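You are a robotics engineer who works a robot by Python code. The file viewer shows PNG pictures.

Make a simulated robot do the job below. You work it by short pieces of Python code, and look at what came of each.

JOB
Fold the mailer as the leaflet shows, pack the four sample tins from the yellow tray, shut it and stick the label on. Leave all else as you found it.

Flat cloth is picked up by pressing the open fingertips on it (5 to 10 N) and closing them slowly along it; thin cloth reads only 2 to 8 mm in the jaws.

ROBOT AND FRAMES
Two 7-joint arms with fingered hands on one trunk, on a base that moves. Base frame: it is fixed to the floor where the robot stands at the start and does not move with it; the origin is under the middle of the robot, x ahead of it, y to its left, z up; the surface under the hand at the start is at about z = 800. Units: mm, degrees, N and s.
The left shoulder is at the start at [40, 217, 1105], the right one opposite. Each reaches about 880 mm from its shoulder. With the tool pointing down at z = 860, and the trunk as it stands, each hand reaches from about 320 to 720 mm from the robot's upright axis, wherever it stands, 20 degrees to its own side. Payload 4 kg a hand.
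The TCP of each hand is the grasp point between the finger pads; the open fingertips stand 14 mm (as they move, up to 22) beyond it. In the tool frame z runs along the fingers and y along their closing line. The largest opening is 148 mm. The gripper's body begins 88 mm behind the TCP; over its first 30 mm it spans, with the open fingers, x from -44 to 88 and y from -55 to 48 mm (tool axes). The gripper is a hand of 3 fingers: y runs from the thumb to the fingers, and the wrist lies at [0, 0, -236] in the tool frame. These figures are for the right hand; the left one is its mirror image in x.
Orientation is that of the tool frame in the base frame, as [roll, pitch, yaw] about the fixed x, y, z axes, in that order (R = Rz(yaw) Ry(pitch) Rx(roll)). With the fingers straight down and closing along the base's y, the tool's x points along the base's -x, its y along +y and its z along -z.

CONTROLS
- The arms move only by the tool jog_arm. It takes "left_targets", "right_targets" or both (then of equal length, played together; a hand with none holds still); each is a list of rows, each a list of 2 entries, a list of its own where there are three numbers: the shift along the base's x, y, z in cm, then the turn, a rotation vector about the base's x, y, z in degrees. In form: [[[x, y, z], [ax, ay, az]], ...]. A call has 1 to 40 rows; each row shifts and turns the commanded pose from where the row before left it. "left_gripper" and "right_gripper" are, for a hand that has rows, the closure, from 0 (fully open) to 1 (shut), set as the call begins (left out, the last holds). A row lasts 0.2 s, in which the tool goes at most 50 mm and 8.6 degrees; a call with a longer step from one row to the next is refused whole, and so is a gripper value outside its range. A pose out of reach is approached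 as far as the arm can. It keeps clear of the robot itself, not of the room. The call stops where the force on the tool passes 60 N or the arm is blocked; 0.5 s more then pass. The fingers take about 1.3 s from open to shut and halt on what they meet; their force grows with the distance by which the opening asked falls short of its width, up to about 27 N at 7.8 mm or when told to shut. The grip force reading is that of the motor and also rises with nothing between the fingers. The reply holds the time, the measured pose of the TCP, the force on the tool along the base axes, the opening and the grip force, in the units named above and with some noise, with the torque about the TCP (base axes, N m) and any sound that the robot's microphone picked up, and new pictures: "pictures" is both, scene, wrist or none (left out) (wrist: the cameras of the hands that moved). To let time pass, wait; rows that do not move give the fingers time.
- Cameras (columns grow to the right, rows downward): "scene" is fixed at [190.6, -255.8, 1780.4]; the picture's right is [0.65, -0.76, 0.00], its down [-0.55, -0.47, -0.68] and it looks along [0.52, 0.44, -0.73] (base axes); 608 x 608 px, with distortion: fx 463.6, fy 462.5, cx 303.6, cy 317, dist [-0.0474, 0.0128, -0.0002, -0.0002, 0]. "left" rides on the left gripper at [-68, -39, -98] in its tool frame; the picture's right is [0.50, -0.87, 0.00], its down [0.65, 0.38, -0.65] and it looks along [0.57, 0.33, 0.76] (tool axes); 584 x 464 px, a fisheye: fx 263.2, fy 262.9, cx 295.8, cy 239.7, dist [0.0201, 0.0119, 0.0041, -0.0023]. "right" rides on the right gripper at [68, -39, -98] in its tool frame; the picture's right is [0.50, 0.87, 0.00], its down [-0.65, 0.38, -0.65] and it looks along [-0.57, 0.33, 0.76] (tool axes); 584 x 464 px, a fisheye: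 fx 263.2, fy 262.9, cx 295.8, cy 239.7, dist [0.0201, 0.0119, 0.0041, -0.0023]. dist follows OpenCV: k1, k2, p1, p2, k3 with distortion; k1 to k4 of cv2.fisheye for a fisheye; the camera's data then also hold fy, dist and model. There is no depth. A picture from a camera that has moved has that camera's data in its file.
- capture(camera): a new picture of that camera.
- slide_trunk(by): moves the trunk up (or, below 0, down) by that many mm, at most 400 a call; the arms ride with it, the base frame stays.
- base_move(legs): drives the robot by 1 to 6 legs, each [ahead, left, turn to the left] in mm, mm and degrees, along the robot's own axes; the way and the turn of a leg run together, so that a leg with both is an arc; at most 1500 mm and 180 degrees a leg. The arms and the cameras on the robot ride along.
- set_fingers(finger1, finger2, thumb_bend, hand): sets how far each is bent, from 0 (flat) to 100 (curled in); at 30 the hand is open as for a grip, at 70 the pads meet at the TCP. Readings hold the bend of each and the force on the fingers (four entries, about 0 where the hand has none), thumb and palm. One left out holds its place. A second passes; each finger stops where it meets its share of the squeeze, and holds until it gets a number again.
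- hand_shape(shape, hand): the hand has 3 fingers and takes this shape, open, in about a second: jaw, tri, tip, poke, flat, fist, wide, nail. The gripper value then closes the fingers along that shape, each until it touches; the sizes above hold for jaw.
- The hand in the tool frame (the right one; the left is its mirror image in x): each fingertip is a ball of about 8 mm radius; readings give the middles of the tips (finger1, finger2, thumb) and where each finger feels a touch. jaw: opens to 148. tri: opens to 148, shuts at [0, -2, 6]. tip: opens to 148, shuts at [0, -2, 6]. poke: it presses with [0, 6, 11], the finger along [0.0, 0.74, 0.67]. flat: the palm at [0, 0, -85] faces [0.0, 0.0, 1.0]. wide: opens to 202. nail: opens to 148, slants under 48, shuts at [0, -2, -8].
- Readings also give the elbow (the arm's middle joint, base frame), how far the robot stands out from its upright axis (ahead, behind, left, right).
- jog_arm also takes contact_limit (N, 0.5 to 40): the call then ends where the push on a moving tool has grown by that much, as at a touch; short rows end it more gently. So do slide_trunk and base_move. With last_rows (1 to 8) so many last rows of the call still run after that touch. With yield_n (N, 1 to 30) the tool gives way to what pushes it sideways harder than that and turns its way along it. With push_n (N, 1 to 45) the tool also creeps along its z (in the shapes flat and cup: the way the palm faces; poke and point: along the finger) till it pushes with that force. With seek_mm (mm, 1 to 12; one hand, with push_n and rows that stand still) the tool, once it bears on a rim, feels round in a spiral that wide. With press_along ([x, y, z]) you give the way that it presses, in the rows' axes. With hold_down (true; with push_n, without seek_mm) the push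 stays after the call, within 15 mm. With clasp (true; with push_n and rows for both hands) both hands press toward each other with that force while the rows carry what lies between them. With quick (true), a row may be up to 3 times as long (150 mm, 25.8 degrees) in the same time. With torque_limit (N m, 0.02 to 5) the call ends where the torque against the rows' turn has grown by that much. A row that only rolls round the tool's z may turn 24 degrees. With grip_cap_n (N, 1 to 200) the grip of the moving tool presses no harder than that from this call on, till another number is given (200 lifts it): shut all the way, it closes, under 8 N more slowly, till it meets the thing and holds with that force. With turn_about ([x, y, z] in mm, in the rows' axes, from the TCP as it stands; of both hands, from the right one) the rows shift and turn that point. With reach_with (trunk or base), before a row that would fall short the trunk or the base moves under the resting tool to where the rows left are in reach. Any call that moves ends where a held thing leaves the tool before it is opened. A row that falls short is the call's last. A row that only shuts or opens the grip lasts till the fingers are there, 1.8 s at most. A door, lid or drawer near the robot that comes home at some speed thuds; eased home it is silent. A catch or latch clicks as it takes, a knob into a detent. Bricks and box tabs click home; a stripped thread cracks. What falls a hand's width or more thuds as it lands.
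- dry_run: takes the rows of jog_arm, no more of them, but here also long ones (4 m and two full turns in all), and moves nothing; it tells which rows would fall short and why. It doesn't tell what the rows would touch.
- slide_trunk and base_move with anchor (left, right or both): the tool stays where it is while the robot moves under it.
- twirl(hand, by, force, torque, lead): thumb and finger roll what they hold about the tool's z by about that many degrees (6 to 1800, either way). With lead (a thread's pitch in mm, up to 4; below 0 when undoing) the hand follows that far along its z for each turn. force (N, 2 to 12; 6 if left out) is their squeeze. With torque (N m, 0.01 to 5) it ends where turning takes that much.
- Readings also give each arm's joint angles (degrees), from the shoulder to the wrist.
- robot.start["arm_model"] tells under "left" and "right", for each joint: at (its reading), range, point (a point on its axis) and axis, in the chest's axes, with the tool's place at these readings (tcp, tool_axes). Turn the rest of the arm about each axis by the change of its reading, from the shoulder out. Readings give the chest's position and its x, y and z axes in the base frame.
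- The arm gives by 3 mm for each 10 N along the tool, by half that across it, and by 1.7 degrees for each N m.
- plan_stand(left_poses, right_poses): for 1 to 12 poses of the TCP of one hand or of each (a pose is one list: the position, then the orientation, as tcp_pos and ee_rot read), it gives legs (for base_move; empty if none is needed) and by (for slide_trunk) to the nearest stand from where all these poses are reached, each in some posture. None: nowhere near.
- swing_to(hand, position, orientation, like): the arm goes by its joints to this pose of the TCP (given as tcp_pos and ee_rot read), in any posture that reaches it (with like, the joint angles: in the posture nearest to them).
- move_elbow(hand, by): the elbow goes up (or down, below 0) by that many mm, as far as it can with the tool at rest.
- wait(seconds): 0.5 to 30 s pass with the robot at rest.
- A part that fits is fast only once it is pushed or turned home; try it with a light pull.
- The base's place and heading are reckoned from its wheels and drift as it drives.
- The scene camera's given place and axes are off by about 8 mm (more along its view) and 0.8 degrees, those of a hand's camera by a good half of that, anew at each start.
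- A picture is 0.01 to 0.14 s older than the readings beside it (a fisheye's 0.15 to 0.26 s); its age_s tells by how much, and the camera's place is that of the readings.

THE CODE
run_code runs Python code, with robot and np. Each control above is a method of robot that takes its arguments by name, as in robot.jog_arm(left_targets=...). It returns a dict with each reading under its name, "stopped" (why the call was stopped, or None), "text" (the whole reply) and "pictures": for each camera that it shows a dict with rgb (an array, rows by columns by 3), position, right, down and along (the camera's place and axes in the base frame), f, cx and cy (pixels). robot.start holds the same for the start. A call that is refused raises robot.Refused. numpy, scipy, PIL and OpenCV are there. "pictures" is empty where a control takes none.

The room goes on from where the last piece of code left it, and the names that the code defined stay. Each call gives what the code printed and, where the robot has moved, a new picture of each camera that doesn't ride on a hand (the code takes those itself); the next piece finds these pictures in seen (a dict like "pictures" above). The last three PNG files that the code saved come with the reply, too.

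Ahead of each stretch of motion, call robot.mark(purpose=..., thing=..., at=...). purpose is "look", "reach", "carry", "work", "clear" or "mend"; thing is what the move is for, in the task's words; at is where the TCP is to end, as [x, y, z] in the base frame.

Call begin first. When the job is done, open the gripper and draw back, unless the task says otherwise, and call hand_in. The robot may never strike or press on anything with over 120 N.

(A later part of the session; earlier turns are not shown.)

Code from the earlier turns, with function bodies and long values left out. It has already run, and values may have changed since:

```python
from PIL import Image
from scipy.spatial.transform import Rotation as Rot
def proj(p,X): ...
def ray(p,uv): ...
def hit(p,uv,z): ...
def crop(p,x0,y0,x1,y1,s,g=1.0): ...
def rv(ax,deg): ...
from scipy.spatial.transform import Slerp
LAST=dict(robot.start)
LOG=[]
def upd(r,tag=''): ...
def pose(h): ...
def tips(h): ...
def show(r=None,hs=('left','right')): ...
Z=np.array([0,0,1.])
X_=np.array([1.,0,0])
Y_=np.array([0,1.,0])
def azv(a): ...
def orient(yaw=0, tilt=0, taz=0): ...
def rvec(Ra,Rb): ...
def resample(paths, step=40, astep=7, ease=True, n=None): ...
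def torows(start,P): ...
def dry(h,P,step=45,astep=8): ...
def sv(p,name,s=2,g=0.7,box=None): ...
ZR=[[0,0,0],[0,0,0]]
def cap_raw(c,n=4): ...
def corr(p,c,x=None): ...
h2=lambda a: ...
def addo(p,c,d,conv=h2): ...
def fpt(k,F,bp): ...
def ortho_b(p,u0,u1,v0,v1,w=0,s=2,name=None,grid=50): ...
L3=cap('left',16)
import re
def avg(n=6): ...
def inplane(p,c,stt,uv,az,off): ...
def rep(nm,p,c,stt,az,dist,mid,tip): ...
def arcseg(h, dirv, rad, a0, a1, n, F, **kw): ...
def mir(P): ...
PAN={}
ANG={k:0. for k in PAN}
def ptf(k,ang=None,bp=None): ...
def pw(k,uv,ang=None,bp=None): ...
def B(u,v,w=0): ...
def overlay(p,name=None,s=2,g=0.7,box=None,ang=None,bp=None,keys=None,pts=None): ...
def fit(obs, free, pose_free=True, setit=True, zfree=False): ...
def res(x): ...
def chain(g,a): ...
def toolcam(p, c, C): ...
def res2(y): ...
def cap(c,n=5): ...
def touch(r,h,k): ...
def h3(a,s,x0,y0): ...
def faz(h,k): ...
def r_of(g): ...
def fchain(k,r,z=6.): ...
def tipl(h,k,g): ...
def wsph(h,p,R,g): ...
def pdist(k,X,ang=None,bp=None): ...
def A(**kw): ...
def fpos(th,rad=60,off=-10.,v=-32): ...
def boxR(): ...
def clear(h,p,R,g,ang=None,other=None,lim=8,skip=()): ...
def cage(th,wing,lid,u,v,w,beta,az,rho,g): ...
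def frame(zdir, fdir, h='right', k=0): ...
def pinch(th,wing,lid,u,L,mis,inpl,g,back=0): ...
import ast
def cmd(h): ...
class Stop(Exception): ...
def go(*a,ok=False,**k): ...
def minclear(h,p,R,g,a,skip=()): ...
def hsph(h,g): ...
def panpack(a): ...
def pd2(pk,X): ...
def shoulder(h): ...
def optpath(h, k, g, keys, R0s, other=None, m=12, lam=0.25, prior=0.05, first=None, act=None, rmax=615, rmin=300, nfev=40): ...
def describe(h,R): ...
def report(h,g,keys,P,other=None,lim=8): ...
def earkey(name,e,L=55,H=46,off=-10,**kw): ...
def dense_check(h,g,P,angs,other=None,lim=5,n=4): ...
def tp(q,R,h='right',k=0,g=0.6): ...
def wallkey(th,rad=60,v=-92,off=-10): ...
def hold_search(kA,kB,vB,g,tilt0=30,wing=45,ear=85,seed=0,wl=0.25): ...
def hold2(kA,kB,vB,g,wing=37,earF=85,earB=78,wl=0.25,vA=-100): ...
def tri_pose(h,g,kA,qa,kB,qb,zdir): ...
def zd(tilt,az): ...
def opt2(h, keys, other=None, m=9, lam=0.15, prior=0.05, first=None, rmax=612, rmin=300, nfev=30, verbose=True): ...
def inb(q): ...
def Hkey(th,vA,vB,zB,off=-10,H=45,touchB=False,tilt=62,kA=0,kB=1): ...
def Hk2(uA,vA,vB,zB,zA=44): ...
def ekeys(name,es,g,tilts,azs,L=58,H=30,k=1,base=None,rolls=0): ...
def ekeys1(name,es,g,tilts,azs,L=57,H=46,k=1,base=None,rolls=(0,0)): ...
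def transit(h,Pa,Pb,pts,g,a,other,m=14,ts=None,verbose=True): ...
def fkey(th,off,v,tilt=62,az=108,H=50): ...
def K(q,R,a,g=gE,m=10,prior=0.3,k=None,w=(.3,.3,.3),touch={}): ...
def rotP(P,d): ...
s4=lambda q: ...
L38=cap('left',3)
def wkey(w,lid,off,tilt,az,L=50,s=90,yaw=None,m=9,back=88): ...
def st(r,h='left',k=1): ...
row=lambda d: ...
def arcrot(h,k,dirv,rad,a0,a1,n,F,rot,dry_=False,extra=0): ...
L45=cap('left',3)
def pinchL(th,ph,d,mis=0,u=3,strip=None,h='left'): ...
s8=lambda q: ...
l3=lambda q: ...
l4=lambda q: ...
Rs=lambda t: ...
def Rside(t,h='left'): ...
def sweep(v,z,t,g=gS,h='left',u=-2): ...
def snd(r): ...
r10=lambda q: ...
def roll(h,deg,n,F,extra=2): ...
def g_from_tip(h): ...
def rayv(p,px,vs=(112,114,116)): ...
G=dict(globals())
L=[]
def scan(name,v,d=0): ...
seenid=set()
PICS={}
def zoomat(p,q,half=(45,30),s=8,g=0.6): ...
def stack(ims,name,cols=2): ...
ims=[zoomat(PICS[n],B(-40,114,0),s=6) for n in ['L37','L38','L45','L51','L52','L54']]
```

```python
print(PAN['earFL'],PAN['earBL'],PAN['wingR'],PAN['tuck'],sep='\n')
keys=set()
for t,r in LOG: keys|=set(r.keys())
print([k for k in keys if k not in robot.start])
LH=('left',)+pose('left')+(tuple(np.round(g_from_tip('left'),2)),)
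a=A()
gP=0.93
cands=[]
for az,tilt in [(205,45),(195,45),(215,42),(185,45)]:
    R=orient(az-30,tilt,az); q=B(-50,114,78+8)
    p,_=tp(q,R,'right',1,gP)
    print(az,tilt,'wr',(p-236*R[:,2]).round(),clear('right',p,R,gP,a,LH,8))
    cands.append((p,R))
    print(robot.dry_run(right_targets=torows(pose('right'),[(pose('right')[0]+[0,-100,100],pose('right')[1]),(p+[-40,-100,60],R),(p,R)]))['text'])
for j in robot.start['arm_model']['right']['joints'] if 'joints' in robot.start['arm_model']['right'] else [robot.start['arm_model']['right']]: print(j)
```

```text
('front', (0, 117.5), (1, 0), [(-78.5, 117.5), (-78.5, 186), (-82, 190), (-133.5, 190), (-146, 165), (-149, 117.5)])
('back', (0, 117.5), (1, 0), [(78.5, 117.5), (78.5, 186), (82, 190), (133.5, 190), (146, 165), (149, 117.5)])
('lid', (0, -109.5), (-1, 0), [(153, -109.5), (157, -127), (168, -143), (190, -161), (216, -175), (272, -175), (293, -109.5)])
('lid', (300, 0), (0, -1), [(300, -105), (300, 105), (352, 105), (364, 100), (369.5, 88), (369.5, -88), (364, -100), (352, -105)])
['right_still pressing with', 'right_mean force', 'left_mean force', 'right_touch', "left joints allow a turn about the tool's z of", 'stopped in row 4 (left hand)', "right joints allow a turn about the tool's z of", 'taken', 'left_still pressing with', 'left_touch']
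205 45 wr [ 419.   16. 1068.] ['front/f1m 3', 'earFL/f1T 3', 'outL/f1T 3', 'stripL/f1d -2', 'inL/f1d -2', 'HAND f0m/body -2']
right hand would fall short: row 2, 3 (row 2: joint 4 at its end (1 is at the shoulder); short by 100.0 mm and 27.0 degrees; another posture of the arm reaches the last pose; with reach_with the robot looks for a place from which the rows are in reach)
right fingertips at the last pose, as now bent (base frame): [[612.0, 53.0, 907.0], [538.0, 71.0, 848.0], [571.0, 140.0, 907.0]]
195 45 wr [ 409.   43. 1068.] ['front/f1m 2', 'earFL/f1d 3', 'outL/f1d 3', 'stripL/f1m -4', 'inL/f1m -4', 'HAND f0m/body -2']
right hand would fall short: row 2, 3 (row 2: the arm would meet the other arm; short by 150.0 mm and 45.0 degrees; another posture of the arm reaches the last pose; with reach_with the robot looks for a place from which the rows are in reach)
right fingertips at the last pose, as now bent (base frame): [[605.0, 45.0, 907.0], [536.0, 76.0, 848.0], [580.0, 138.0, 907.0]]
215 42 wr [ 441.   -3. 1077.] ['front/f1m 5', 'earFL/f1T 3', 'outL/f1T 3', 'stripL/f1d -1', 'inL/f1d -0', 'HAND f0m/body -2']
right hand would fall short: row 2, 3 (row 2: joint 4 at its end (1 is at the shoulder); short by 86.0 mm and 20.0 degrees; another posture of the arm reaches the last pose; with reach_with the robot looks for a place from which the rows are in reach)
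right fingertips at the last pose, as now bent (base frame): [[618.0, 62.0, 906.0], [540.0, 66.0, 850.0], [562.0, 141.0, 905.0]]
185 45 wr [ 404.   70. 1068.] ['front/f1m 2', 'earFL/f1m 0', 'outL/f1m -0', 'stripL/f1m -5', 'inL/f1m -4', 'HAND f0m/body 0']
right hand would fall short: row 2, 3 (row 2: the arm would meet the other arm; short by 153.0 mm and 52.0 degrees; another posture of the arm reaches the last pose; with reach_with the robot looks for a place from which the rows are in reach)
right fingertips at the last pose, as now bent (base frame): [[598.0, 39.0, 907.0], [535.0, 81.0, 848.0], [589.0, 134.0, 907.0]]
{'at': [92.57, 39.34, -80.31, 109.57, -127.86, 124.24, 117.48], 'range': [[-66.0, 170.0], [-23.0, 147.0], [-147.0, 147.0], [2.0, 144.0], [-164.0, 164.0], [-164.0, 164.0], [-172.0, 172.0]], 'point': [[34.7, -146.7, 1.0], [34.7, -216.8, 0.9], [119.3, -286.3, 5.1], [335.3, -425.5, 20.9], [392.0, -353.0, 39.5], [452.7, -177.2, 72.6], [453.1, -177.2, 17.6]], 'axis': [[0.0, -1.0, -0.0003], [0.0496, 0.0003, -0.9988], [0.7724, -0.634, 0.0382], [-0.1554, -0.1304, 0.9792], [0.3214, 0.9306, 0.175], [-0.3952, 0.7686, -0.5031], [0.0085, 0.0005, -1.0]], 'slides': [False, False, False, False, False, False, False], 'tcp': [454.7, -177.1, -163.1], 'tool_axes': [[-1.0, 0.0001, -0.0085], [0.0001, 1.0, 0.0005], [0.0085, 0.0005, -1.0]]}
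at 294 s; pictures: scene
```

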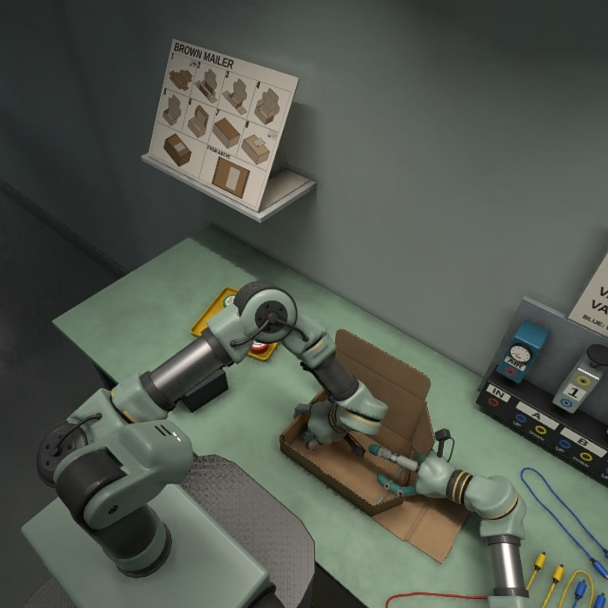

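```python
gP=0.25
def presspose(faz_,tilt,az,u=-55,v=112.5,z=86,g=gP,h='right',k=0):
    base={('right',0):150,('right',1):30,('right',2):270,('left',0):30,('left',1):150,('left',2):270}[(h,k)]
    R=orient(faz_-base,tilt,az); return tp(B(u,v,z),R,h,k,g)
Pc=cmd('right'); print(Pc[0],pose('right')[0])
vv=boxR()@Y_
K1=(Pc[0]+Z*14-vv*20,Pc[1]); K2=(Pc[0]+Z*30-vv*100,Pc[1])
for fz,tilt,az in [(20,18,215),(10,20,200),(30,15,220),(15,12,200),(0,20,220)]:
    P=presspose(fz,tilt,az); print(fz,tilt,az,'wr',(P[0]-236*P[1][:,2]).round(),[inb(P[0]+P[1]@tipl('right',k,gP)).round().tolist() for k in range(3)],clear('right',*P,gP,a,LH,10))
    sl=Slerp([0,1],Rot.from_matrix([Pc[1],P[1]]))
    path=[K1,K2,(B(-50,-185,125),sl(0.35).as_matrix()),(B(-120,-80,125),sl(0.7).as_matrix()),(P[0]+[-12,-35,30],sl(0.95).as_matrix()),(P[0]+Z*12,P[1]),P]
    print(dry('right',path)); dense_check('right',gP,[Pc]+path,a,LH,8)
```

```text
[ 654.56 -107.47  848.53] [ 655.2 -107.2  858.7]
20 18 215 wr [ 442.   20. 1099.] [[-55.0, 112.0, 86.0], [-125.0, 34.0, 53.0], [-159.0, 138.0, 62.0]] ['earFL/f0T 4', 'outL/f0T 4', 'stripL/f0T -1', 'inL/f0T 0', 'HAND f0m/body 30']
right hand would fall short: row 9, 10, 11 (row 9: joint 4 at its end (1 is at the shoulder); short by 37.0 mm and 6.0 degrees; another posture of the arm reaches the last pose; with reach_with the robot looks for a place from which the rows are in reach)
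right fingertips at the last pose, as now bent (base frame): [[553.0, 80.0, 876.0], [496.0, 9.0, 847.0], [461.0, 98.0, 855.0]]
{'0:base/f1d': -9.0, '0:back/f0T': 3.0, '0:earFR/f1p': -3.0, '0:earBR/f1m': 1.0, '0:outR/f1m': -7.0, '0:wingR/cam': 3.0, '0:table/f1T': -9.0, '0:base/f1T': -8.0, '0:earFR/f1m': -3.0, '0:outR/f1d': -5.0, '0:lid/f0d': 8.0, '1:back/f0T': 3.0, '1:earFR/f1d': -0.0, '1:earBR/f1d': 1.0, '1:outR/f1T': 3.0, '1:table/f1T': 5.0, '1:earFR/f1T': 2.0, '3:HAND f0m/wrist': 27.0, '4:HAND f0p/wrist': 7.0, '4:HAND f0T/body': 16.0, '5:HAND f0T/body': 19.0, '5:HAND f0d/body': 22.0, '6:stripL/f0T': -1.0, '6:inL/f0T': 0.0, '6:earFL/f0T': 4.0, '6:outL/f0T': 4.0, '6:HAND f0m/body': 30.0}
10 20 200 wr [ 424.   45. 1094.] [[-55.0, 112.0, 86.0], [-136.0, 47.0, 51.0], [-152.0, 156.0, 57.0]] ['earFL/f0T 4', 'outL/f0T 4', 'stripL/f0T -1', 'inL/f0T 0']
right hand would fall short: row 8, 9, 10, 11, 12 (row 8: joint 4 at its end (1 is at the shoulder); short by 19.0 mm and 4.0 degrees; another posture of the arm reaches the last pose; with reach_with the robot looks for a place from which the rows are in reach)
right fingertips at the last pose, as now bent (base frame): [[553.0, 81.0, 876.0], [485.0, 21.0, 845.0], [467.0, 115.0, 850.0]]
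{'0:base/f1d': -9.0, '0:back/f0T': 3.0, '0:earFR/f1p': -3.0, '0:earBR/f1m': 1.0, '0:outR/f1m': -7.0, '0:wingR/cam': 3.0, '0:table/f1T': -9.0, '0:base/f1T': -8.0, '0:earFR/f1m': -3.0, '0:outR/f1d': -5.0, '0:lid/f0d': 8.0, '1:back/f0T': 3.0, '1:earFR/f1d': -0.0, '1:earBR/f1d': 1.0, '1:outR/f1T': 3.0, '1:table/f1T': 5.0, '1:earFR/f1T': 2.0, '4:HAND f0p/wrist': 10.0, '4:HAND f0T/body': 16.0, '5:HAND f0T/body': 19.0, '5:HAND f0d/body': 26.0, '6:stripL/f0T': -1.0, '6:inL/f0T': 0.0, '6:earFL/f0T': 4.0, '6:outL/f0T': 4.0}
30 15 220 wr [ 459.   12. 1106.] [[-55.0, 112.0, 86.0], [-111.0, 22.0, 59.0], [-163.0, 119.0, 64.0]] ['earFL/f0T 4', 'outL/f0T 4', 'stripL/f0T -1', 'inL/f0T 0', 'HAND f0m/body 30']
right hand would fall short: row 9 (row 9: joint 4 at its end (1 is at the shoulder); short by 4.0 mm and 1.0 degrees; another posture of the arm reaches the last pose; with reach_with the robot looks for a place from which the rows are in reach)
right fingertips at the last pose, as now bent (base frame): [[553.0, 79.0, 876.0], [508.0, -3.0, 852.0], [459.0, 80.0, 857.0]]
{'0:base/f1d': -9.0, '0:back/f0T': 3.0, '0:earFR/f1p': -3.0, '0:earBR/f1m': 1.0, '0:outR/f1m': -7.0, '0:wingR/cam': 3.0, '0:table/f1T': -9.0, '0:base/f1T': -8.0, '0:earFR/f1m': -3.0, '0:outR/f1d': -5.0, '0:lid/f0d': 8.0, '1:back/f0T': 3.0, '1:earFR/f1d': -0.0, '1:earBR/f1d': 1.0, '1:outR/f1T': 3.0, '1:table/f1T': 5.0, '1:earFR/f1T': 2.0, '3:HAND f0p/wrist': 20.0, '4:HAND f0p/wrist': 4.0, '4:HAND f0T/body': 16.0, '5:HAND f0T/body': 19.0, '5:HAND f0d/body': 21.0, '6:HAND f0m/body': 30.0, '6:stripL/f0T': -1.0, '6:inL/f0T': 0.0, '6:earFL/f0T': 4.0, '6:outL/f0T': 4.0}
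15 12 200 wr [ 453.   50. 1112.] [[-55.0, 112.0, 86.0], [-134.0, 39.0, 65.0], [-158.0, 146.0, 67.0]] ['earFL/f0T 4', 'outL/f0T 4', 'stripL/f0T -1', 'inL/f0T 0']
right hand would fall short: row 9 (row 9: joint 4 at its end (1 is at the shoulder); short by 21.0 mm and 3.0 degrees; another posture of the arm reaches the last pose; with reach_with the robot looks for a place from which the rows are in reach)
right fingertips at the last pose, as now bent (base frame): [[553.0, 81.0, 877.0], [487.0, 13.0, 858.0], [461.0, 106.0, 860.0]]
{'0:base/f1d': -9.0, '0:back/f0T': 3.0, '0:earFR/f1p': -3.0, '0:earBR/f1m': 1.0, '0:outR/f1m': -7.0, '0:wingR/cam': 3.0, '0:table/f1T': -9.0, '0:base/f1T': -8.0, '0:earFR/f1m': -3.0, '0:outR/f1d': -5.0, '0:lid/f0d': 8.0, '1:back/f0T': 3.0, '1:earFR/f1d': -0.0, '1:earBR/f1d': 1.0, '1:outR/f1T': 3.0, '1:table/f1T': 5.0, '1:earFR/f1T': 2.0, '3:HAND f0p/wrist': 26.0, '4:HAND f0p/wrist': 4.0, '4:HAND f0T/body': 15.0, '5:HAND f0T/body': 20.0, '5:HAND f0d/body': 22.0, '6:stripL/f0T': -1.0, '6:inL/f0T': 0.0, '6:earFL/f0T': 4.0, '6:outL/f0T': 4.0}
0 20 220 wr [ 436.   31. 1099.] [[-55.0, 112.0, 86.0], [-147.0, 66.0, 49.0], [-146.0, 173.0, 73.0]] ['earFL/f0T 4', 'outL/f0T 4', 'stripL/f0T -1', 'inL/f0T 0', 'HAND f0m/body 28']
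right hand would fall short: row 8, 9, 10, 11, 12 (row 8: joint 4 at its end (1 is at the shoulder); short by 29.0 mm and 5.0 degrees; another posture of the arm reaches the last pose; with reach_with the robot looks for a place from which the rows are in reach)
right fingertips at the last pose, as now bent (base frame): [[552.0, 83.0, 876.0], [474.0, 38.0, 843.0], [470.0, 131.0, 864.0]]
{'0:base/f1d': -9.0, '0:back/f0T': 3.0, '0:earFR/f1p': -3.0, '0:earBR/f1m': 1.0, '0:outR/f1m': -7.0, '0:wingR/cam': 3.0, '0:table/f1T': -9.0, '0:base/f1T': -8.0, '0:earFR/f1m': -3.0, '0:outR/f1d': -5.0, '0:lid/f0d': 8.0, '1:back/f0T': 3.0, '1:earFR/f1d': -0.0, '1:earBR/f1d': 1.0, '1:outR/f1T': 3.0, '1:table/f1T': 5.0, '1:earFR/f1T': 2.0, '4:HAND f0p/wrist': 10.0, '4:HAND f0T/body': 16.0, '5:HAND f0T/body': 20.0, '5:HAND f0d/body': 22.0, '5:HAND f0m/body': 29.0, '6:HAND f0m/body': 28.0, '6:stripL/f0T': -1.0, '6:inL/f0T': 0.0, '6:earFL/f0T': 4.0, '6:outL/f0T': 4.0}
at 294 s; pictures: scene
```

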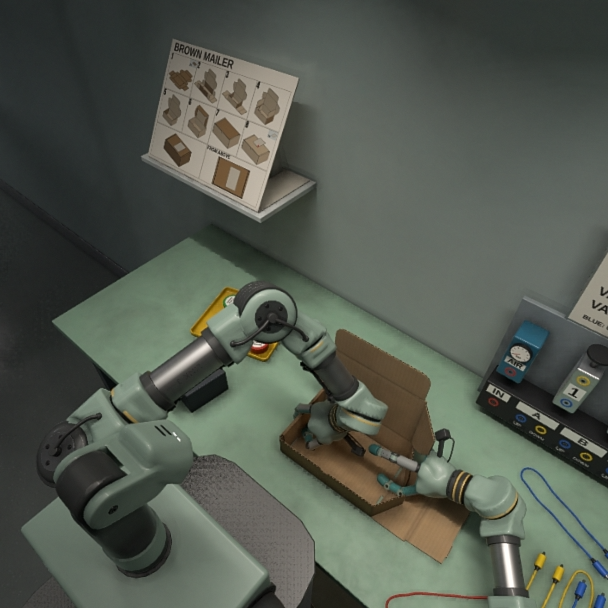

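```python
gP=0.36
P=presspose(20,12,215,u=-56,g=gP); print('wr',(P[0]-236*P[1][:,2]).round(),[inb(P[0]+P[1]@tipl('right',k,gP)).round().tolist() for k in range(3)],clear('right',*P,gP,a,LH,10))
K1=(pose('right')[0]+Z*5-vv*12,Pc[1]); K2=(pose('right')[0]+Z*14-vv*98,Pc[1])
path=[K1,K2,(B(-25,-205,105),orient(-140,48,275)),(B(-95,-160,118),orient(-138,20,275)),(B(-133,-80,112),orient(-135,6,250)),(B(-138,10,104),orient(-132,10,220)),(P[0]+[-8,-14,18],P[1]),(P[0]+Z*12,P[1])]
print(describe('right',Pc[1]),[round(np.degrees(np.arctan2(*(rv(np.cross(Z,azv(273)),-70)@Pc[1]@tipl('right',k,gP))[[1,0]]))) for k in range(3)])
print([ (p-236*R[:,2]).round().tolist() for p,R in path])
print(dry('right',path+[P])); dense_check('right',gP,[pose('right')]+path,a,LH,10)
```

```text
wr [ 467.   36. 1114.] [[-56.0, 112.0, 86.0], [-119.0, 43.0, 67.0], [-148.0, 134.0, 72.0]] ['earFL/f0T 4', 'outL/f0T 4', 'stripL/f0T -1', 'inL/f0T 0', 'HAND f0m/body 28']
tilt 70 az 272 [2, -118, 122]
[[665.0, -340.0, 946.0], [669.0, -426.0, 955.0], [620.0, -408.0, 1065.0], [540.0, -272.0, 1142.0], [483.0, -136.0, 1149.0], [451.0, -50.0, 1138.0], [459.0, 22.0, 1132.0], [467.0, 36.0, 1126.0]]
every row is in reach
right fingertips at the last pose, as now bent (base frame): [[559.0, 83.0, 878.0], [500.0, 10.0, 859.0], [466.0, 99.0, 864.0]]
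{'0:base/f1T': 3.0, '0:back/f0T': -4.0, '0:lid/f0m': 3.0, '0:earFR/f1p': -1.0, '0:earBR/f1m': -1.0, '0:outR/f1m': 5.0, '0:wingR/cam': 2.0, '0:table/f1T': 5.0, '0:earFR/f1m': 0.0, '0:outR/f1d': 7.0, '0:wingR/f0m': 4.0, '1:back/f0T': -4.0, '1:lid/f0d': 5.0, '1:earFR/f1m': 3.0, '1:earBR/f0d': -2.0, '1:outR/f1T': 9.0, '1:wingR/f0d': 6.0, '1:earFR/f1d': 6.0, '1:earBR/f1T': -0.0, '4:HAND cam/wrist': 24.0, '4:HAND f0p/wrist': 27.0, '5:HAND f0p/wrist': 17.0, '6:HAND f0T/body': 20.0, '6:HAND f0d/body': 20.0, '7:HAND f0d/body': 27.0, '7:HAND f0m/body': 28.0}
at 294 s; pictures: scene
```

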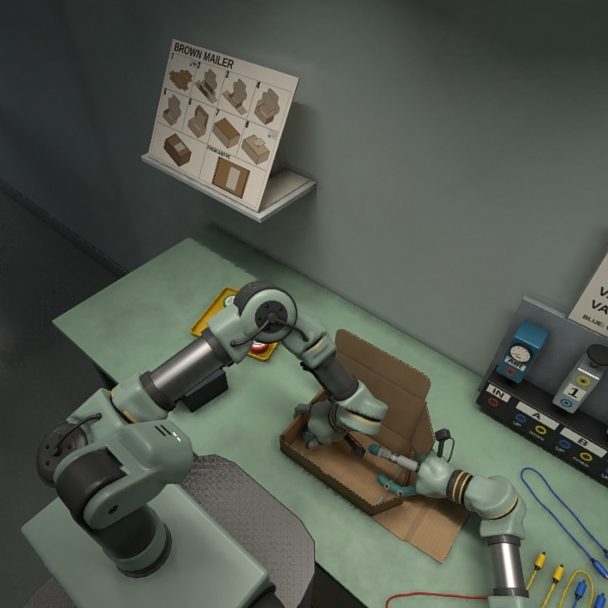

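```python
uu=boxR()@X_
robot.mark(purpose='reach',thing='top of the left inner wall',at=P[0].round().tolist())
K1=(pose('right')[0]+Z*5-vv*10+uu*1,Pc[1]); K2=(pose('right')[0]+Z*14-vv*98+uu*1,Pc[1])
r=go(right=[K1,K2],start={'right':Pc},step=22); snd(r); show(r)
path=[(B(-25,-205,105),orient(-140,48,275)),(B(-95,-160,118),orient(-138,20,275)),(B(-135,-80,112),orient(-135,6,250)),(B(-141,10,104),orient(-132,10,220)),(P[0]+[-10,-14,20],P[1]),(P[0]+Z*13,P[1])]
ps=cap('scene'); overlay(ps,'a.png',4,0.8,(260,310,500,560)); sv(cap('right'),'b.png',2,0.7)
```

```text
stopped: None | clock 296.7
left p [615.2, 80.4, 817.6] rot [161.5, -28.6, 127.6] F [-2.4, -3.1, 29.5] T [-0.21, 0.05, 0.11] w 22.8 gf 21.9 ff [0.0, 26.4, 0.1, 0.0, 28.8, 0.1]
   tips [[618.2, 76.7, 817.3], [614.5, 100.2, 825.2], [607.9, 77.3, 815.2]] q [113.3, -10.3, -139.7, 94.2, -88.7, 86.3, -90.8] bend [74.0, 64.0, 66.0]
right p [659.2, -205.4, 872.8] rot [-113.1, -27.8, 13.6] F [0.6, -0.6, 0.0] T [-0.04, 0.0, -0.01] w 97.7 gf 0.0 ff [0.0, 0.0, 0.0, 0.1, 0.0, 0.1]
   tips [[714.7, -197.8, 869.6], [632.2, -217.9, 825.5], [631.1, -184.0, 915.7]] q [45.2, 54.3, -45.7, 86.6, -72.7, 87.1, -134.9] bend [44.0, 44.0, 43.0]
   > left_touch: [-, [14.4, 7.0, 1.0], [1.5, -5.6, 5.0]]
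   > right joints allow a turn about the tool's z of: [320.0, -30.0]
at 297 s; pictures: scene, a.png, b.png
```

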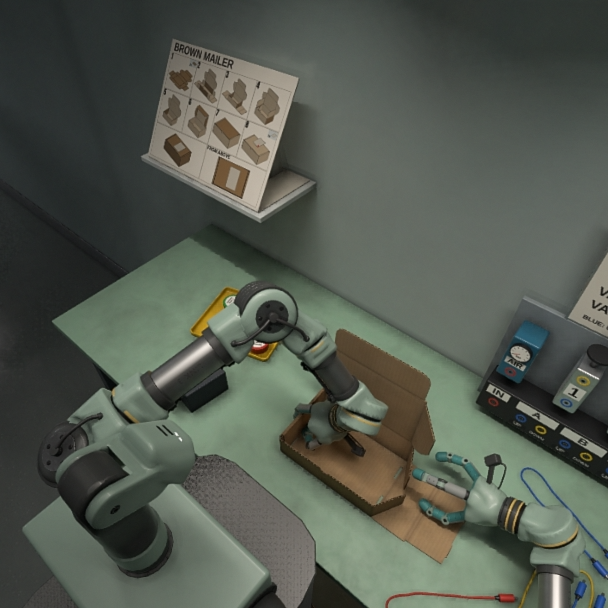

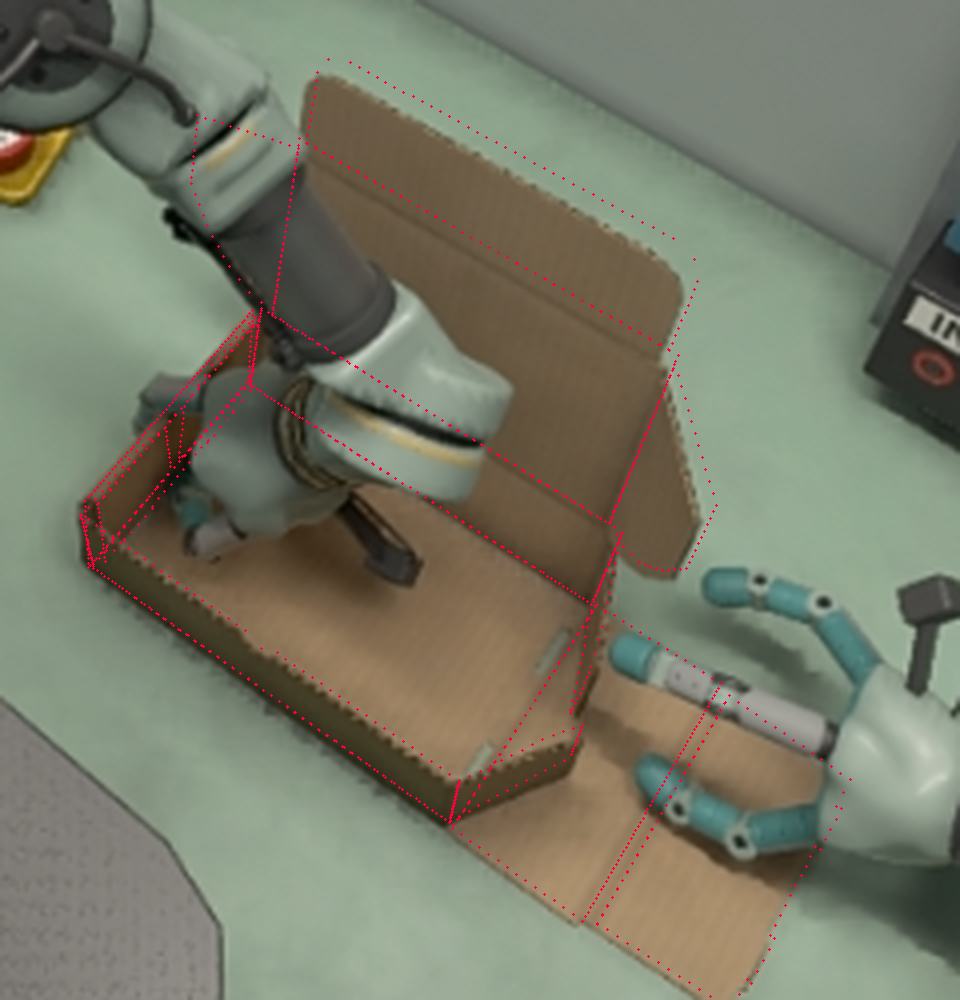

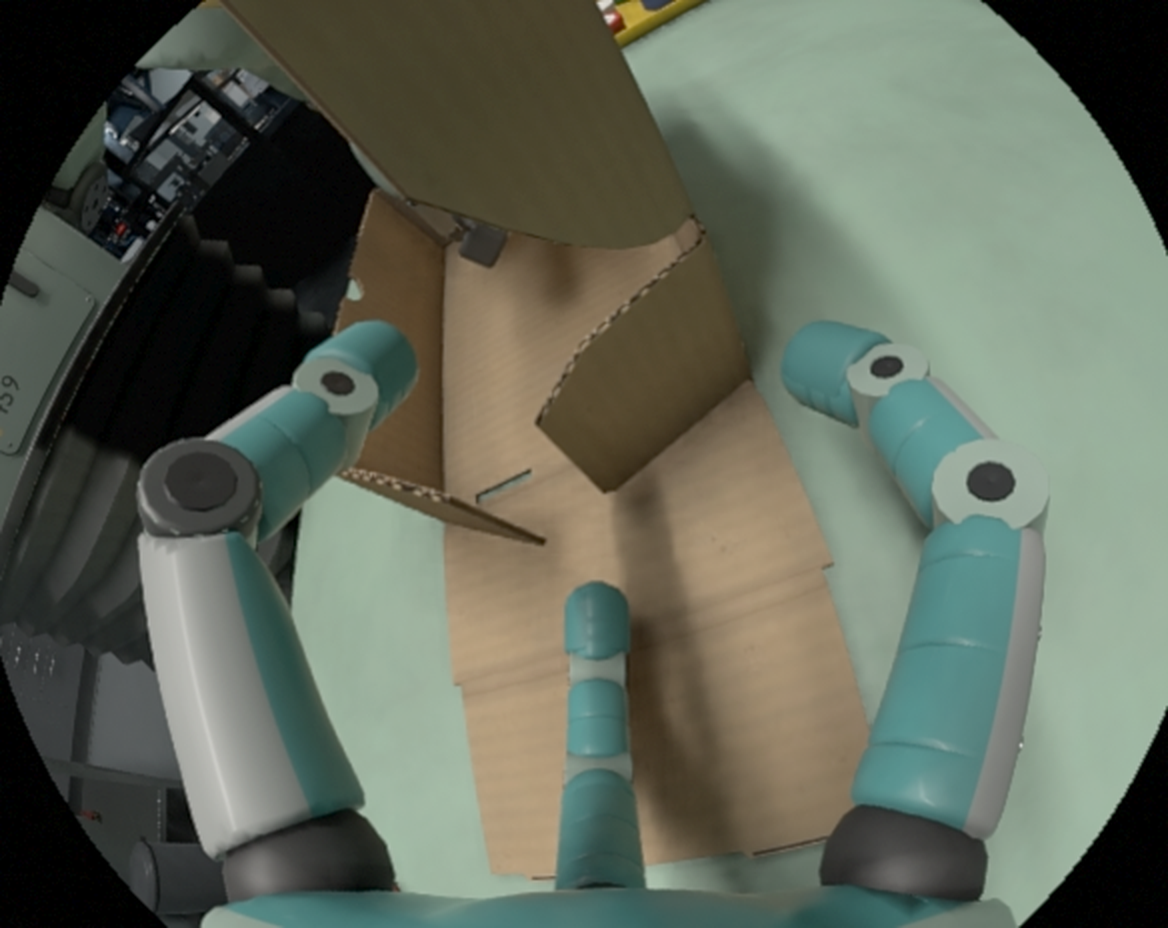

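```python
R56=cap('right',8); S56=ps
ANG['back']=87
print(dry('right',path)); dense_check('right',gP,[pose('right')]+path,A(),LH,10)
r=go(right=path,step=38,astep=7,still=1); snd(r); show(r)
R57=cap('right',8); overlay(R57,'b.png',2,0.7,pts=[B(-56,112.5,78)],keys=['front','stripL','outL','inL','base']); sv(R57,'a.png',2,0.7)
```

```text
every row is in reach
right fingertips at the last pose, as now bent (base frame): [[561.0, 83.0, 901.0], [501.0, 11.0, 882.0], [468.0, 100.0, 887.0]]
{'2:HAND cam/wrist': 25.0, '2:HAND f0p/wrist': 28.0, '3:HAND f0p/wrist': 20.0, '3:DECK/f2p': 9.0, '4:HAND f0T/body': 23.0, '4:HAND f0d/body': 22.0, '5:HAND f0d/body': 28.0, '5:HAND f0m/body': 29.0}
stopped: None | clock 300.5
left p [615.3, 80.5, 817.4] rot [161.5, -28.5, 127.6] F [-2.7, -3.5, 29.9] T [-0.21, 0.01, 0.11] w 22.9 gf 22.3 ff [0.0, 27.2, 0.0, 0.0, 29.3, 0.0]
   tips [[618.3, 76.8, 817.2], [614.2, 100.1, 825.5], [608.0, 77.4, 815.0]] q [112.9, -10.6, -139.7, 93.9, -88.8, 86.2, -90.7] bend [74.0, 64.0, 66.0]
right p [507.4, 64.0, 895.8] rot [176.6, -11.6, 50.4] F [-0.1, 0.2, -0.6] T [0.04, 0.0, -0.01] w 97.5 gf 0.0 ff [0.0, 0.0, 0.1, 0.0, 0.0, 0.0]
   tips [[560.2, 82.3, 901.1], [500.0, 10.3, 882.2], [466.6, 100.6, 886.6]] q [86.6, 3.7, -81.9, 125.9, -142.0, 121.3, -61.2] bend [44.0, 44.0, 43.0]
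   > left_touch: [-, [14.1, 6.7, 2.3], [1.1, -5.8, 4.4]]
   > right joints allow a turn about the tool's z of: [250.0, -130.0]
at 300 s; pictures: scene, b.png, a.png
```

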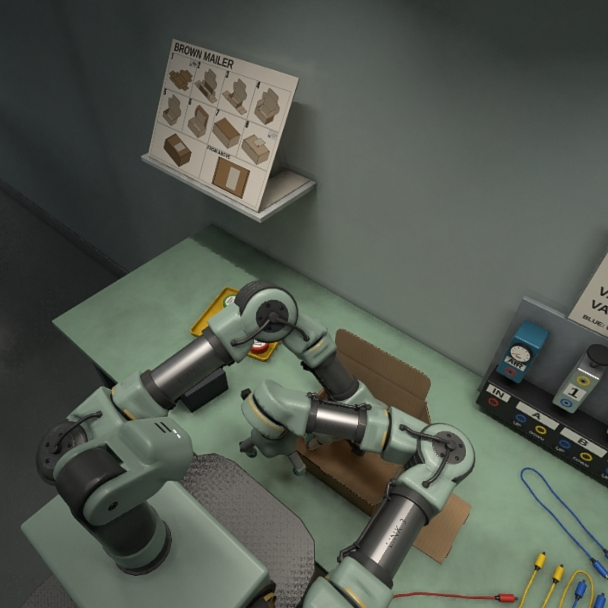

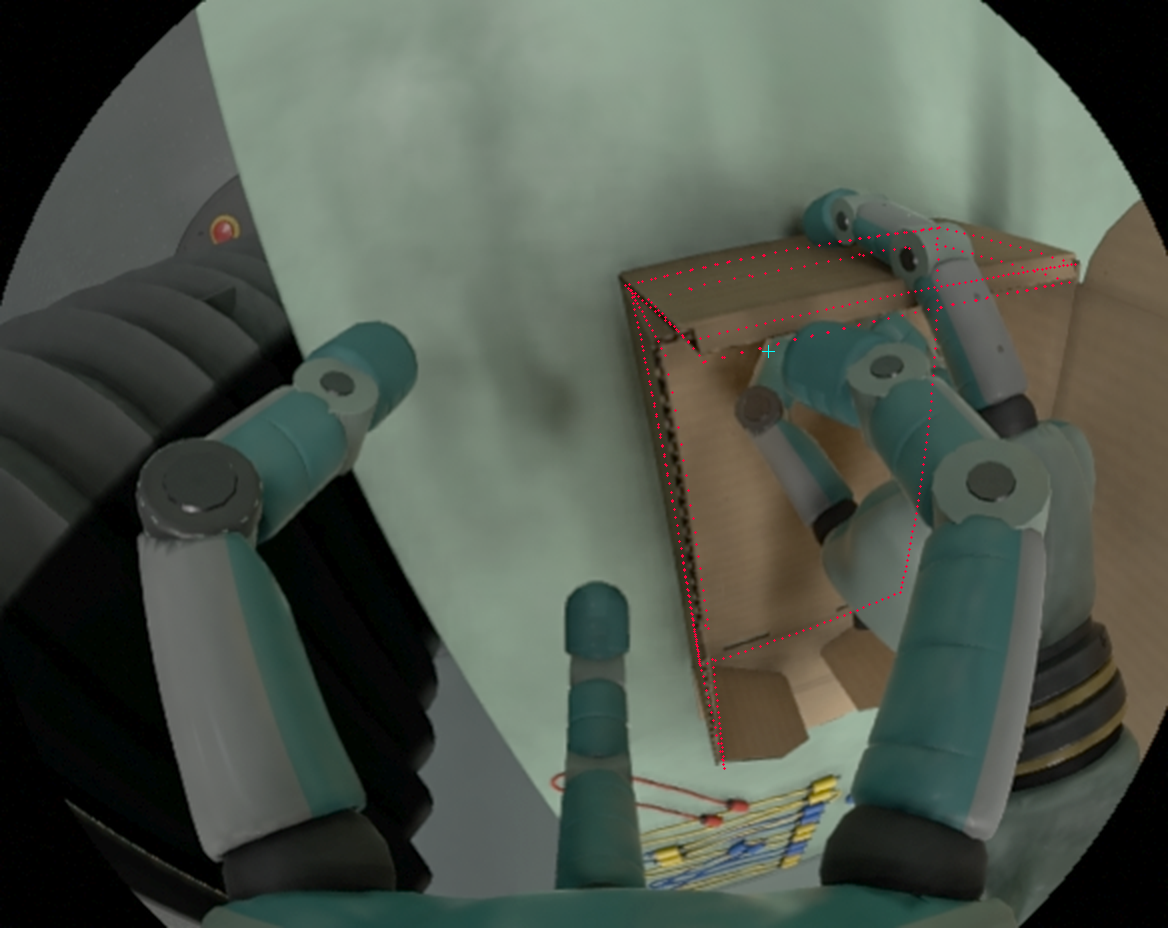

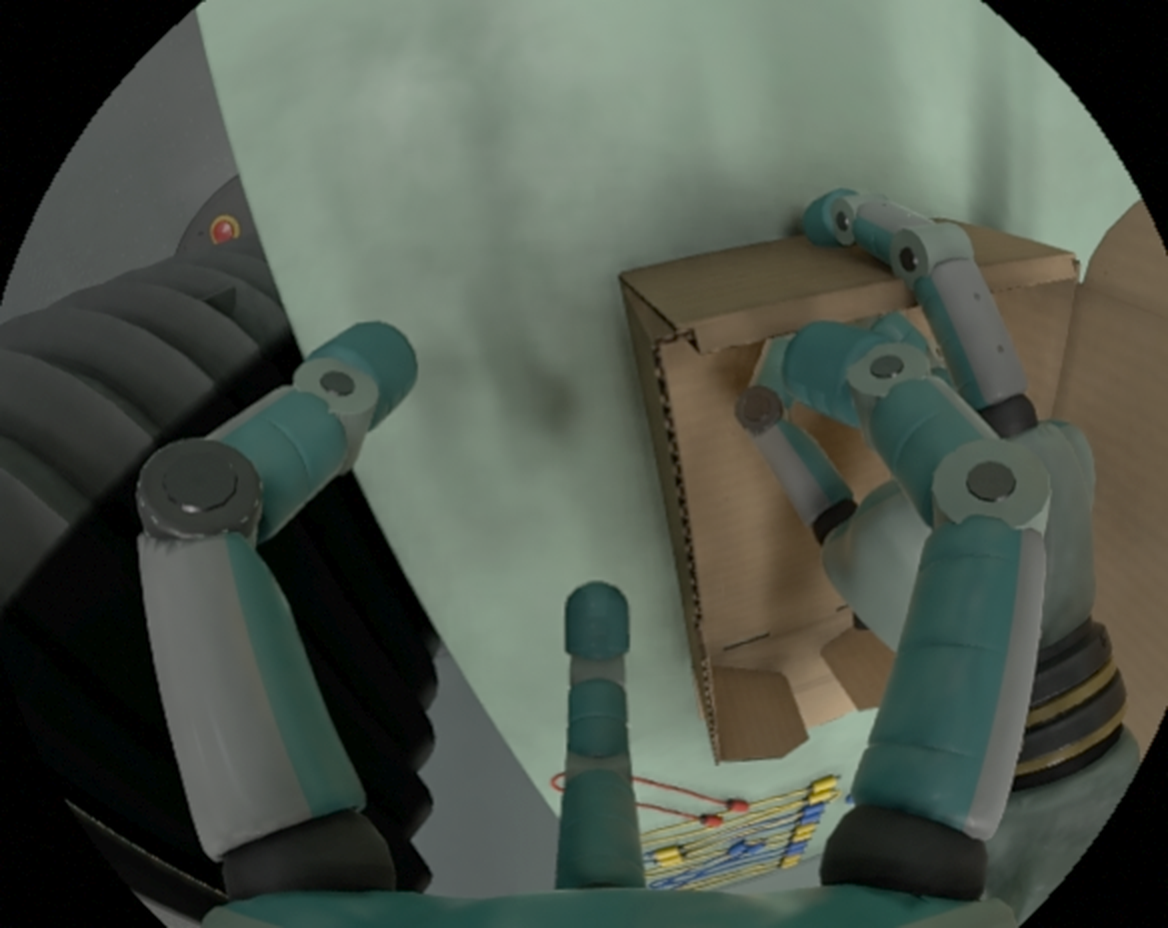

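```python
R57=cap('right',16)
sv(R57,'a.png',10,0.7,(300,120,410,200)); sv(R57,'b.png',8,0.7,(420,95,550,175))
print(inb(R57['position']))
def rayz(p,px,zs=(75,78,81)):
    d=boxR().T@ray(p,px); o=inb(p['position'])
    return [(o+d*(z-o[2])/d[2]).round(1).tolist() for z in zs]
for px in [(692,327),(698,352),(760,340),(790,298),(622,274),(1075,258),(1078,279)]: print(px,rayz(R57,h2(px)),inb(hit(R57,h2(px),800)).round(1))
```

```text
[-110.15  166.14  198.23]
(692, 327) [[-75.0, 122.9, 75.0], [-75.9, 123.9, 78.0], [-76.7, 125.0, 81.0]] [-53.1  95.8  -2. ]
(698, 352) [[-74.5, 115.8, 75.0], [-75.4, 117.1, 78.0], [-76.3, 118.3, 81.0]] [-52.3  84.4  -2. ]
(760, 340) [[-56.9, 114.9, 75.0], [-58.2, 116.2, 78.0], [-59.5, 117.4, 81.0]] [-23.6  82.9  -2. ]
(790, 298) [[-46.9, 124.6, 75.0], [-48.4, 125.6, 78.0], [-50.0, 126.6, 81.0]] [-7.4 98.7 -2. ]
(622, 274) [[-89.7, 140.3, 75.0], [-90.2, 140.9, 78.0], [-90.6, 141.5, 81.0]] [-76.8 124.1  -2. ]
(1075, 258) [[79.0, 121.5, 75.0], [74.3, 122.6, 78.0], [69.7, 123.7, 81.0]] [197.1  93.6  -2. ]
(1078, 279) [[82.6, 113.2, 75.0], [77.9, 114.5, 78.0], [73.2, 115.8, 81.0]] [203.   80.1  -2. ]
at 300 s; pictures: a.png, b.png
```

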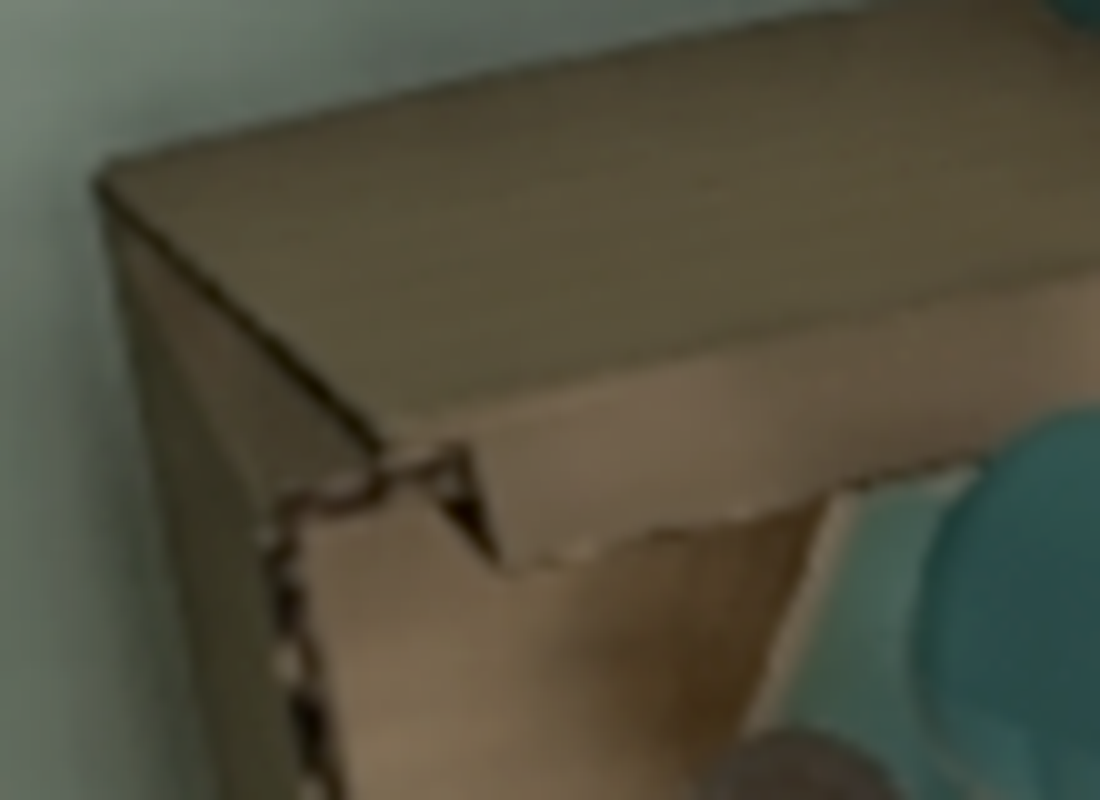

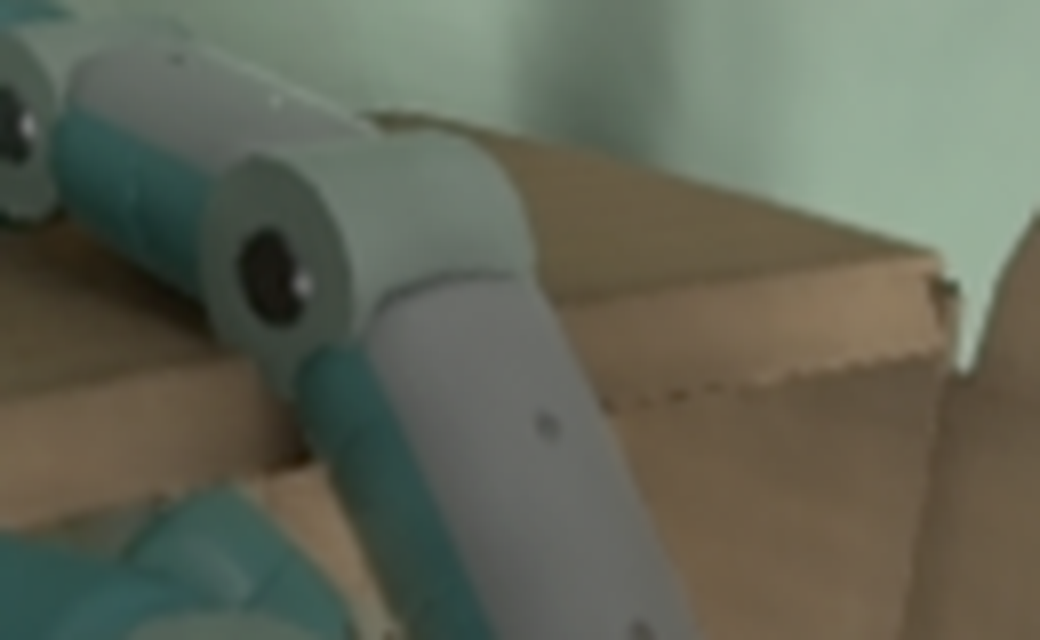

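```python
robot.mark(purpose='work',thing='left inner wall: press its top down till the tabs click',at=[507,68,880])
t0=tips('right')[0]; d=B(-55,116.5,87.5)-t0
r=go(right=[(pose('right')[0]+d,pose('right')[1])],step=8); snd(r); st(r,'right',0)
r=upd(robot.jog_arm(right_targets=[ZR]*8,push_n=20,press_along=[0,0,-1])); snd(r); show(r); st(r,'right',0)
pl=cap('left',8); pr=cap('right',8)
sv(pl,'a.png',4,0.6,(150,180,450,260)); sv(pr,'b.png',4,0.7,(280,80,560,260))
```

```text
t 301.4 tip [-52.9 116.7  88.4] F [-0.7  0.   0.1] ff [0.0, 0.0, 0.1, 0.2, 0.0] touch None None
stopped: None | clock 303.6
left p [615.3, 80.6, 817.3] rot [161.5, -28.4, 127.5] F [-1.0, -5.5, 27.5] T [-0.24, 0.02, 0.11] w 22.9 gf 22.1 ff [0.0, 26.8, 0.1, 0.1, 29.6, 0.1]
   tips [[618.3, 76.9, 817.1], [614.2, 100.2, 825.4], [608.0, 77.5, 814.9]] q [112.8, -10.6, -139.8, 93.6, -88.8, 86.2, -90.9] bend [74.0, 64.0, 66.0]
right p [509.2, 72.1, 875.7] rot [175.5, -14.0, 51.2] F [-3.5, 3.1, 19.2] T [0.33, -1.16, 0.22] w 96.6 gf 0.0 ff [20.8, 0.0, 0.0, 0.1, 0.0, 0.0]
   tips [[562.6, 94.3, 885.6], [502.9, 18.6, 860.7], [468.5, 108.5, 865.6]] q [84.8, 3.3, -85.4, 126.8, -146.5, 118.7, -59.1] bend [43.0, 44.0, 44.0]
   > left_mean force: [-1.03, -4.47, 27.98]
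   > left_touch: [-, [13.8, 7.0, 2.1], [1.3, -5.8, 5.2]]
   > right_mean force: [-2.24, 1.66, 12.57]
   > right_touch: [[50.0, 33.4, 14.2], -, -]
   > right joints allow a turn about the tool's z of: [250.0, -140.0]
t 303.6 tip [-52.6 123.9  83.6] F [-3.4  3.3 19.2] ff [20.8, 0.0, 0.0, 0.1, 0.0] touch [50.0, 33.4, 14.2] None
at 304 s; pictures: scene, a.png, b.png
```

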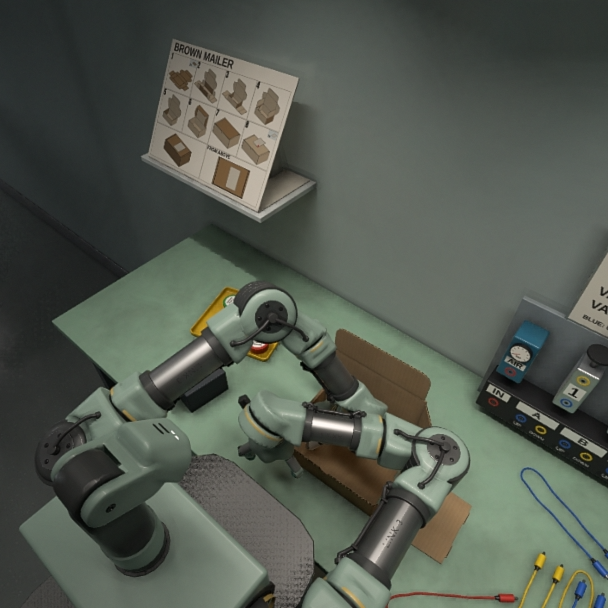

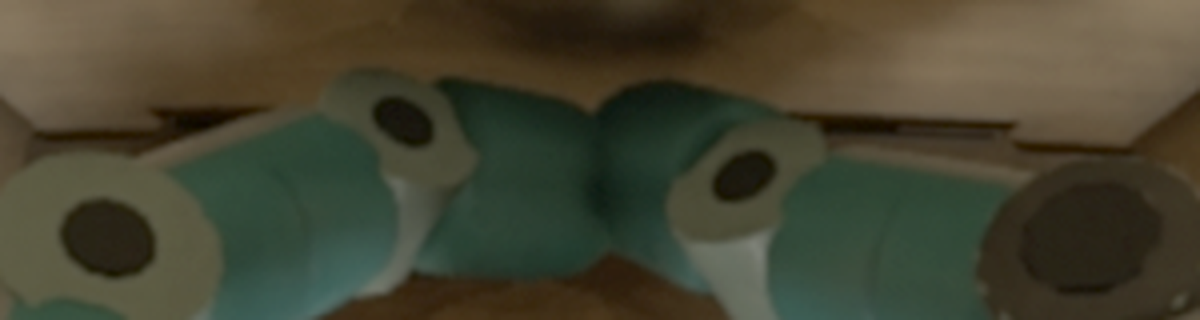

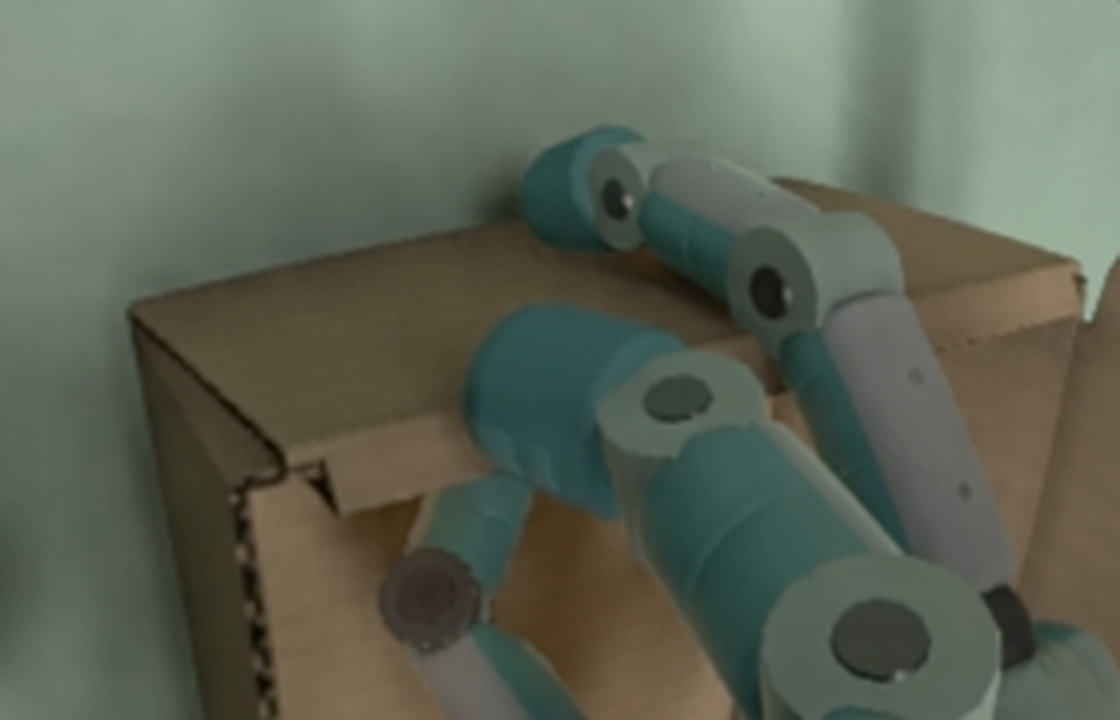

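```python
Pc=cmd('right'); p,R=pose('right')
t=robot.dry_run(right_targets=[ZR])['text']; print(t)
T=np.array(ast.literal_eval(re.search(r'\(base frame\): (\[\[.*\]\])',t).group(1)))
print([inb(x).round(1).tolist() for x in T],[inb(x).round(1).tolist() for x in tips('right')])
print(LOG[-2][1]['right_tcp_pos'],LOG[-2][1]['right_ee_rot'],LOG[-2][1]['right_joint angles'],LOG[-2][1]['right_elbow'],LAST['right_elbow'],LAST['chest position'],LOG[-2][1]['chest position'])
touch(LOG[-1][1],'right',0)
```

```text
every row is in reach
right fingertips at the last pose, as now bent (base frame): [[563.0, 90.0, 873.0], [502.0, 15.0, 852.0], [468.0, 105.0, 858.0]]
[[-52.4, 119.7, 71.0], [-116.7, 47.5, 50.0], [-146.6, 138.9, 56.0]] [[-52.6, 123.9, 83.6], [-115.6, 51.0, 58.7], [-146.0, 142.3, 63.6]]
[509.8, 68.8, 885.2] [176.6, -11.5, 50.3] [85.5, 3.3, -83.3, 125.4, -143.2, 120.1, -60.7] [584.9, -205.9, 1080.2] [586.0, -207.7, 1073.9] [181.4, -0.9, 1103.3] [183.7, -0.8, 1103.2]
touch [568.17  90.52 876.6 ] off [ 5.61 -3.74 -9.02]
at 304 s; pictures: scene
```

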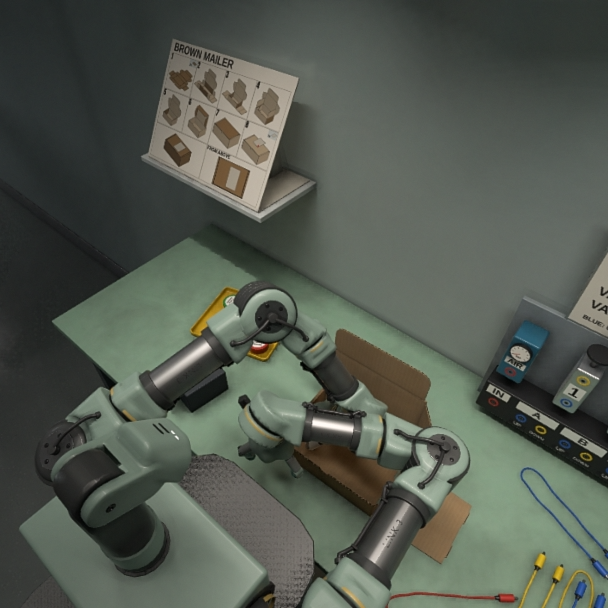

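```python
def brow(u,v,z,w=(0,0,0)): return [((boxR()@np.array([u,v,z],float))/10).round(3).tolist(),list(w)]
rows=[brow(0,-0.5,7),brow(0,-2.5,7),brow(0,-4,1),brow(0,-0.5,-4),brow(0,-0.5,-5),brow(0,0,-5),ZR]
r=upd(robot.jog_arm(right_targets=rows)); snd(r); st(r,'right',0); touch(r,'right',0); print(LAST['left_force'],LAST['left_finger forces'])
pl=cap('left',8); pr=cap('right',8)
sv(pl,'a.png',4,0.6,(150,180,450,260)); sv(pr,'b.png',4,0.7,(280,80,560,260))
```

```text
t 305.6 tip [-54.6 120.7  82.9] F [-0.5 11.4 16.3] ff [22.5, 0.0, 0.0, 0.1, 0.1] touch [52.2, 29.5, 12.1] None
touch [565.98  89.75 877.42] off [ 5.23 -1.24 -7.44]
[0.7, -6.9, 27.2] [0.1, 26.6, 0.0, 0.1, 31.1, 0.0]
at 306 s; pictures: scene, a.png, b.png
```

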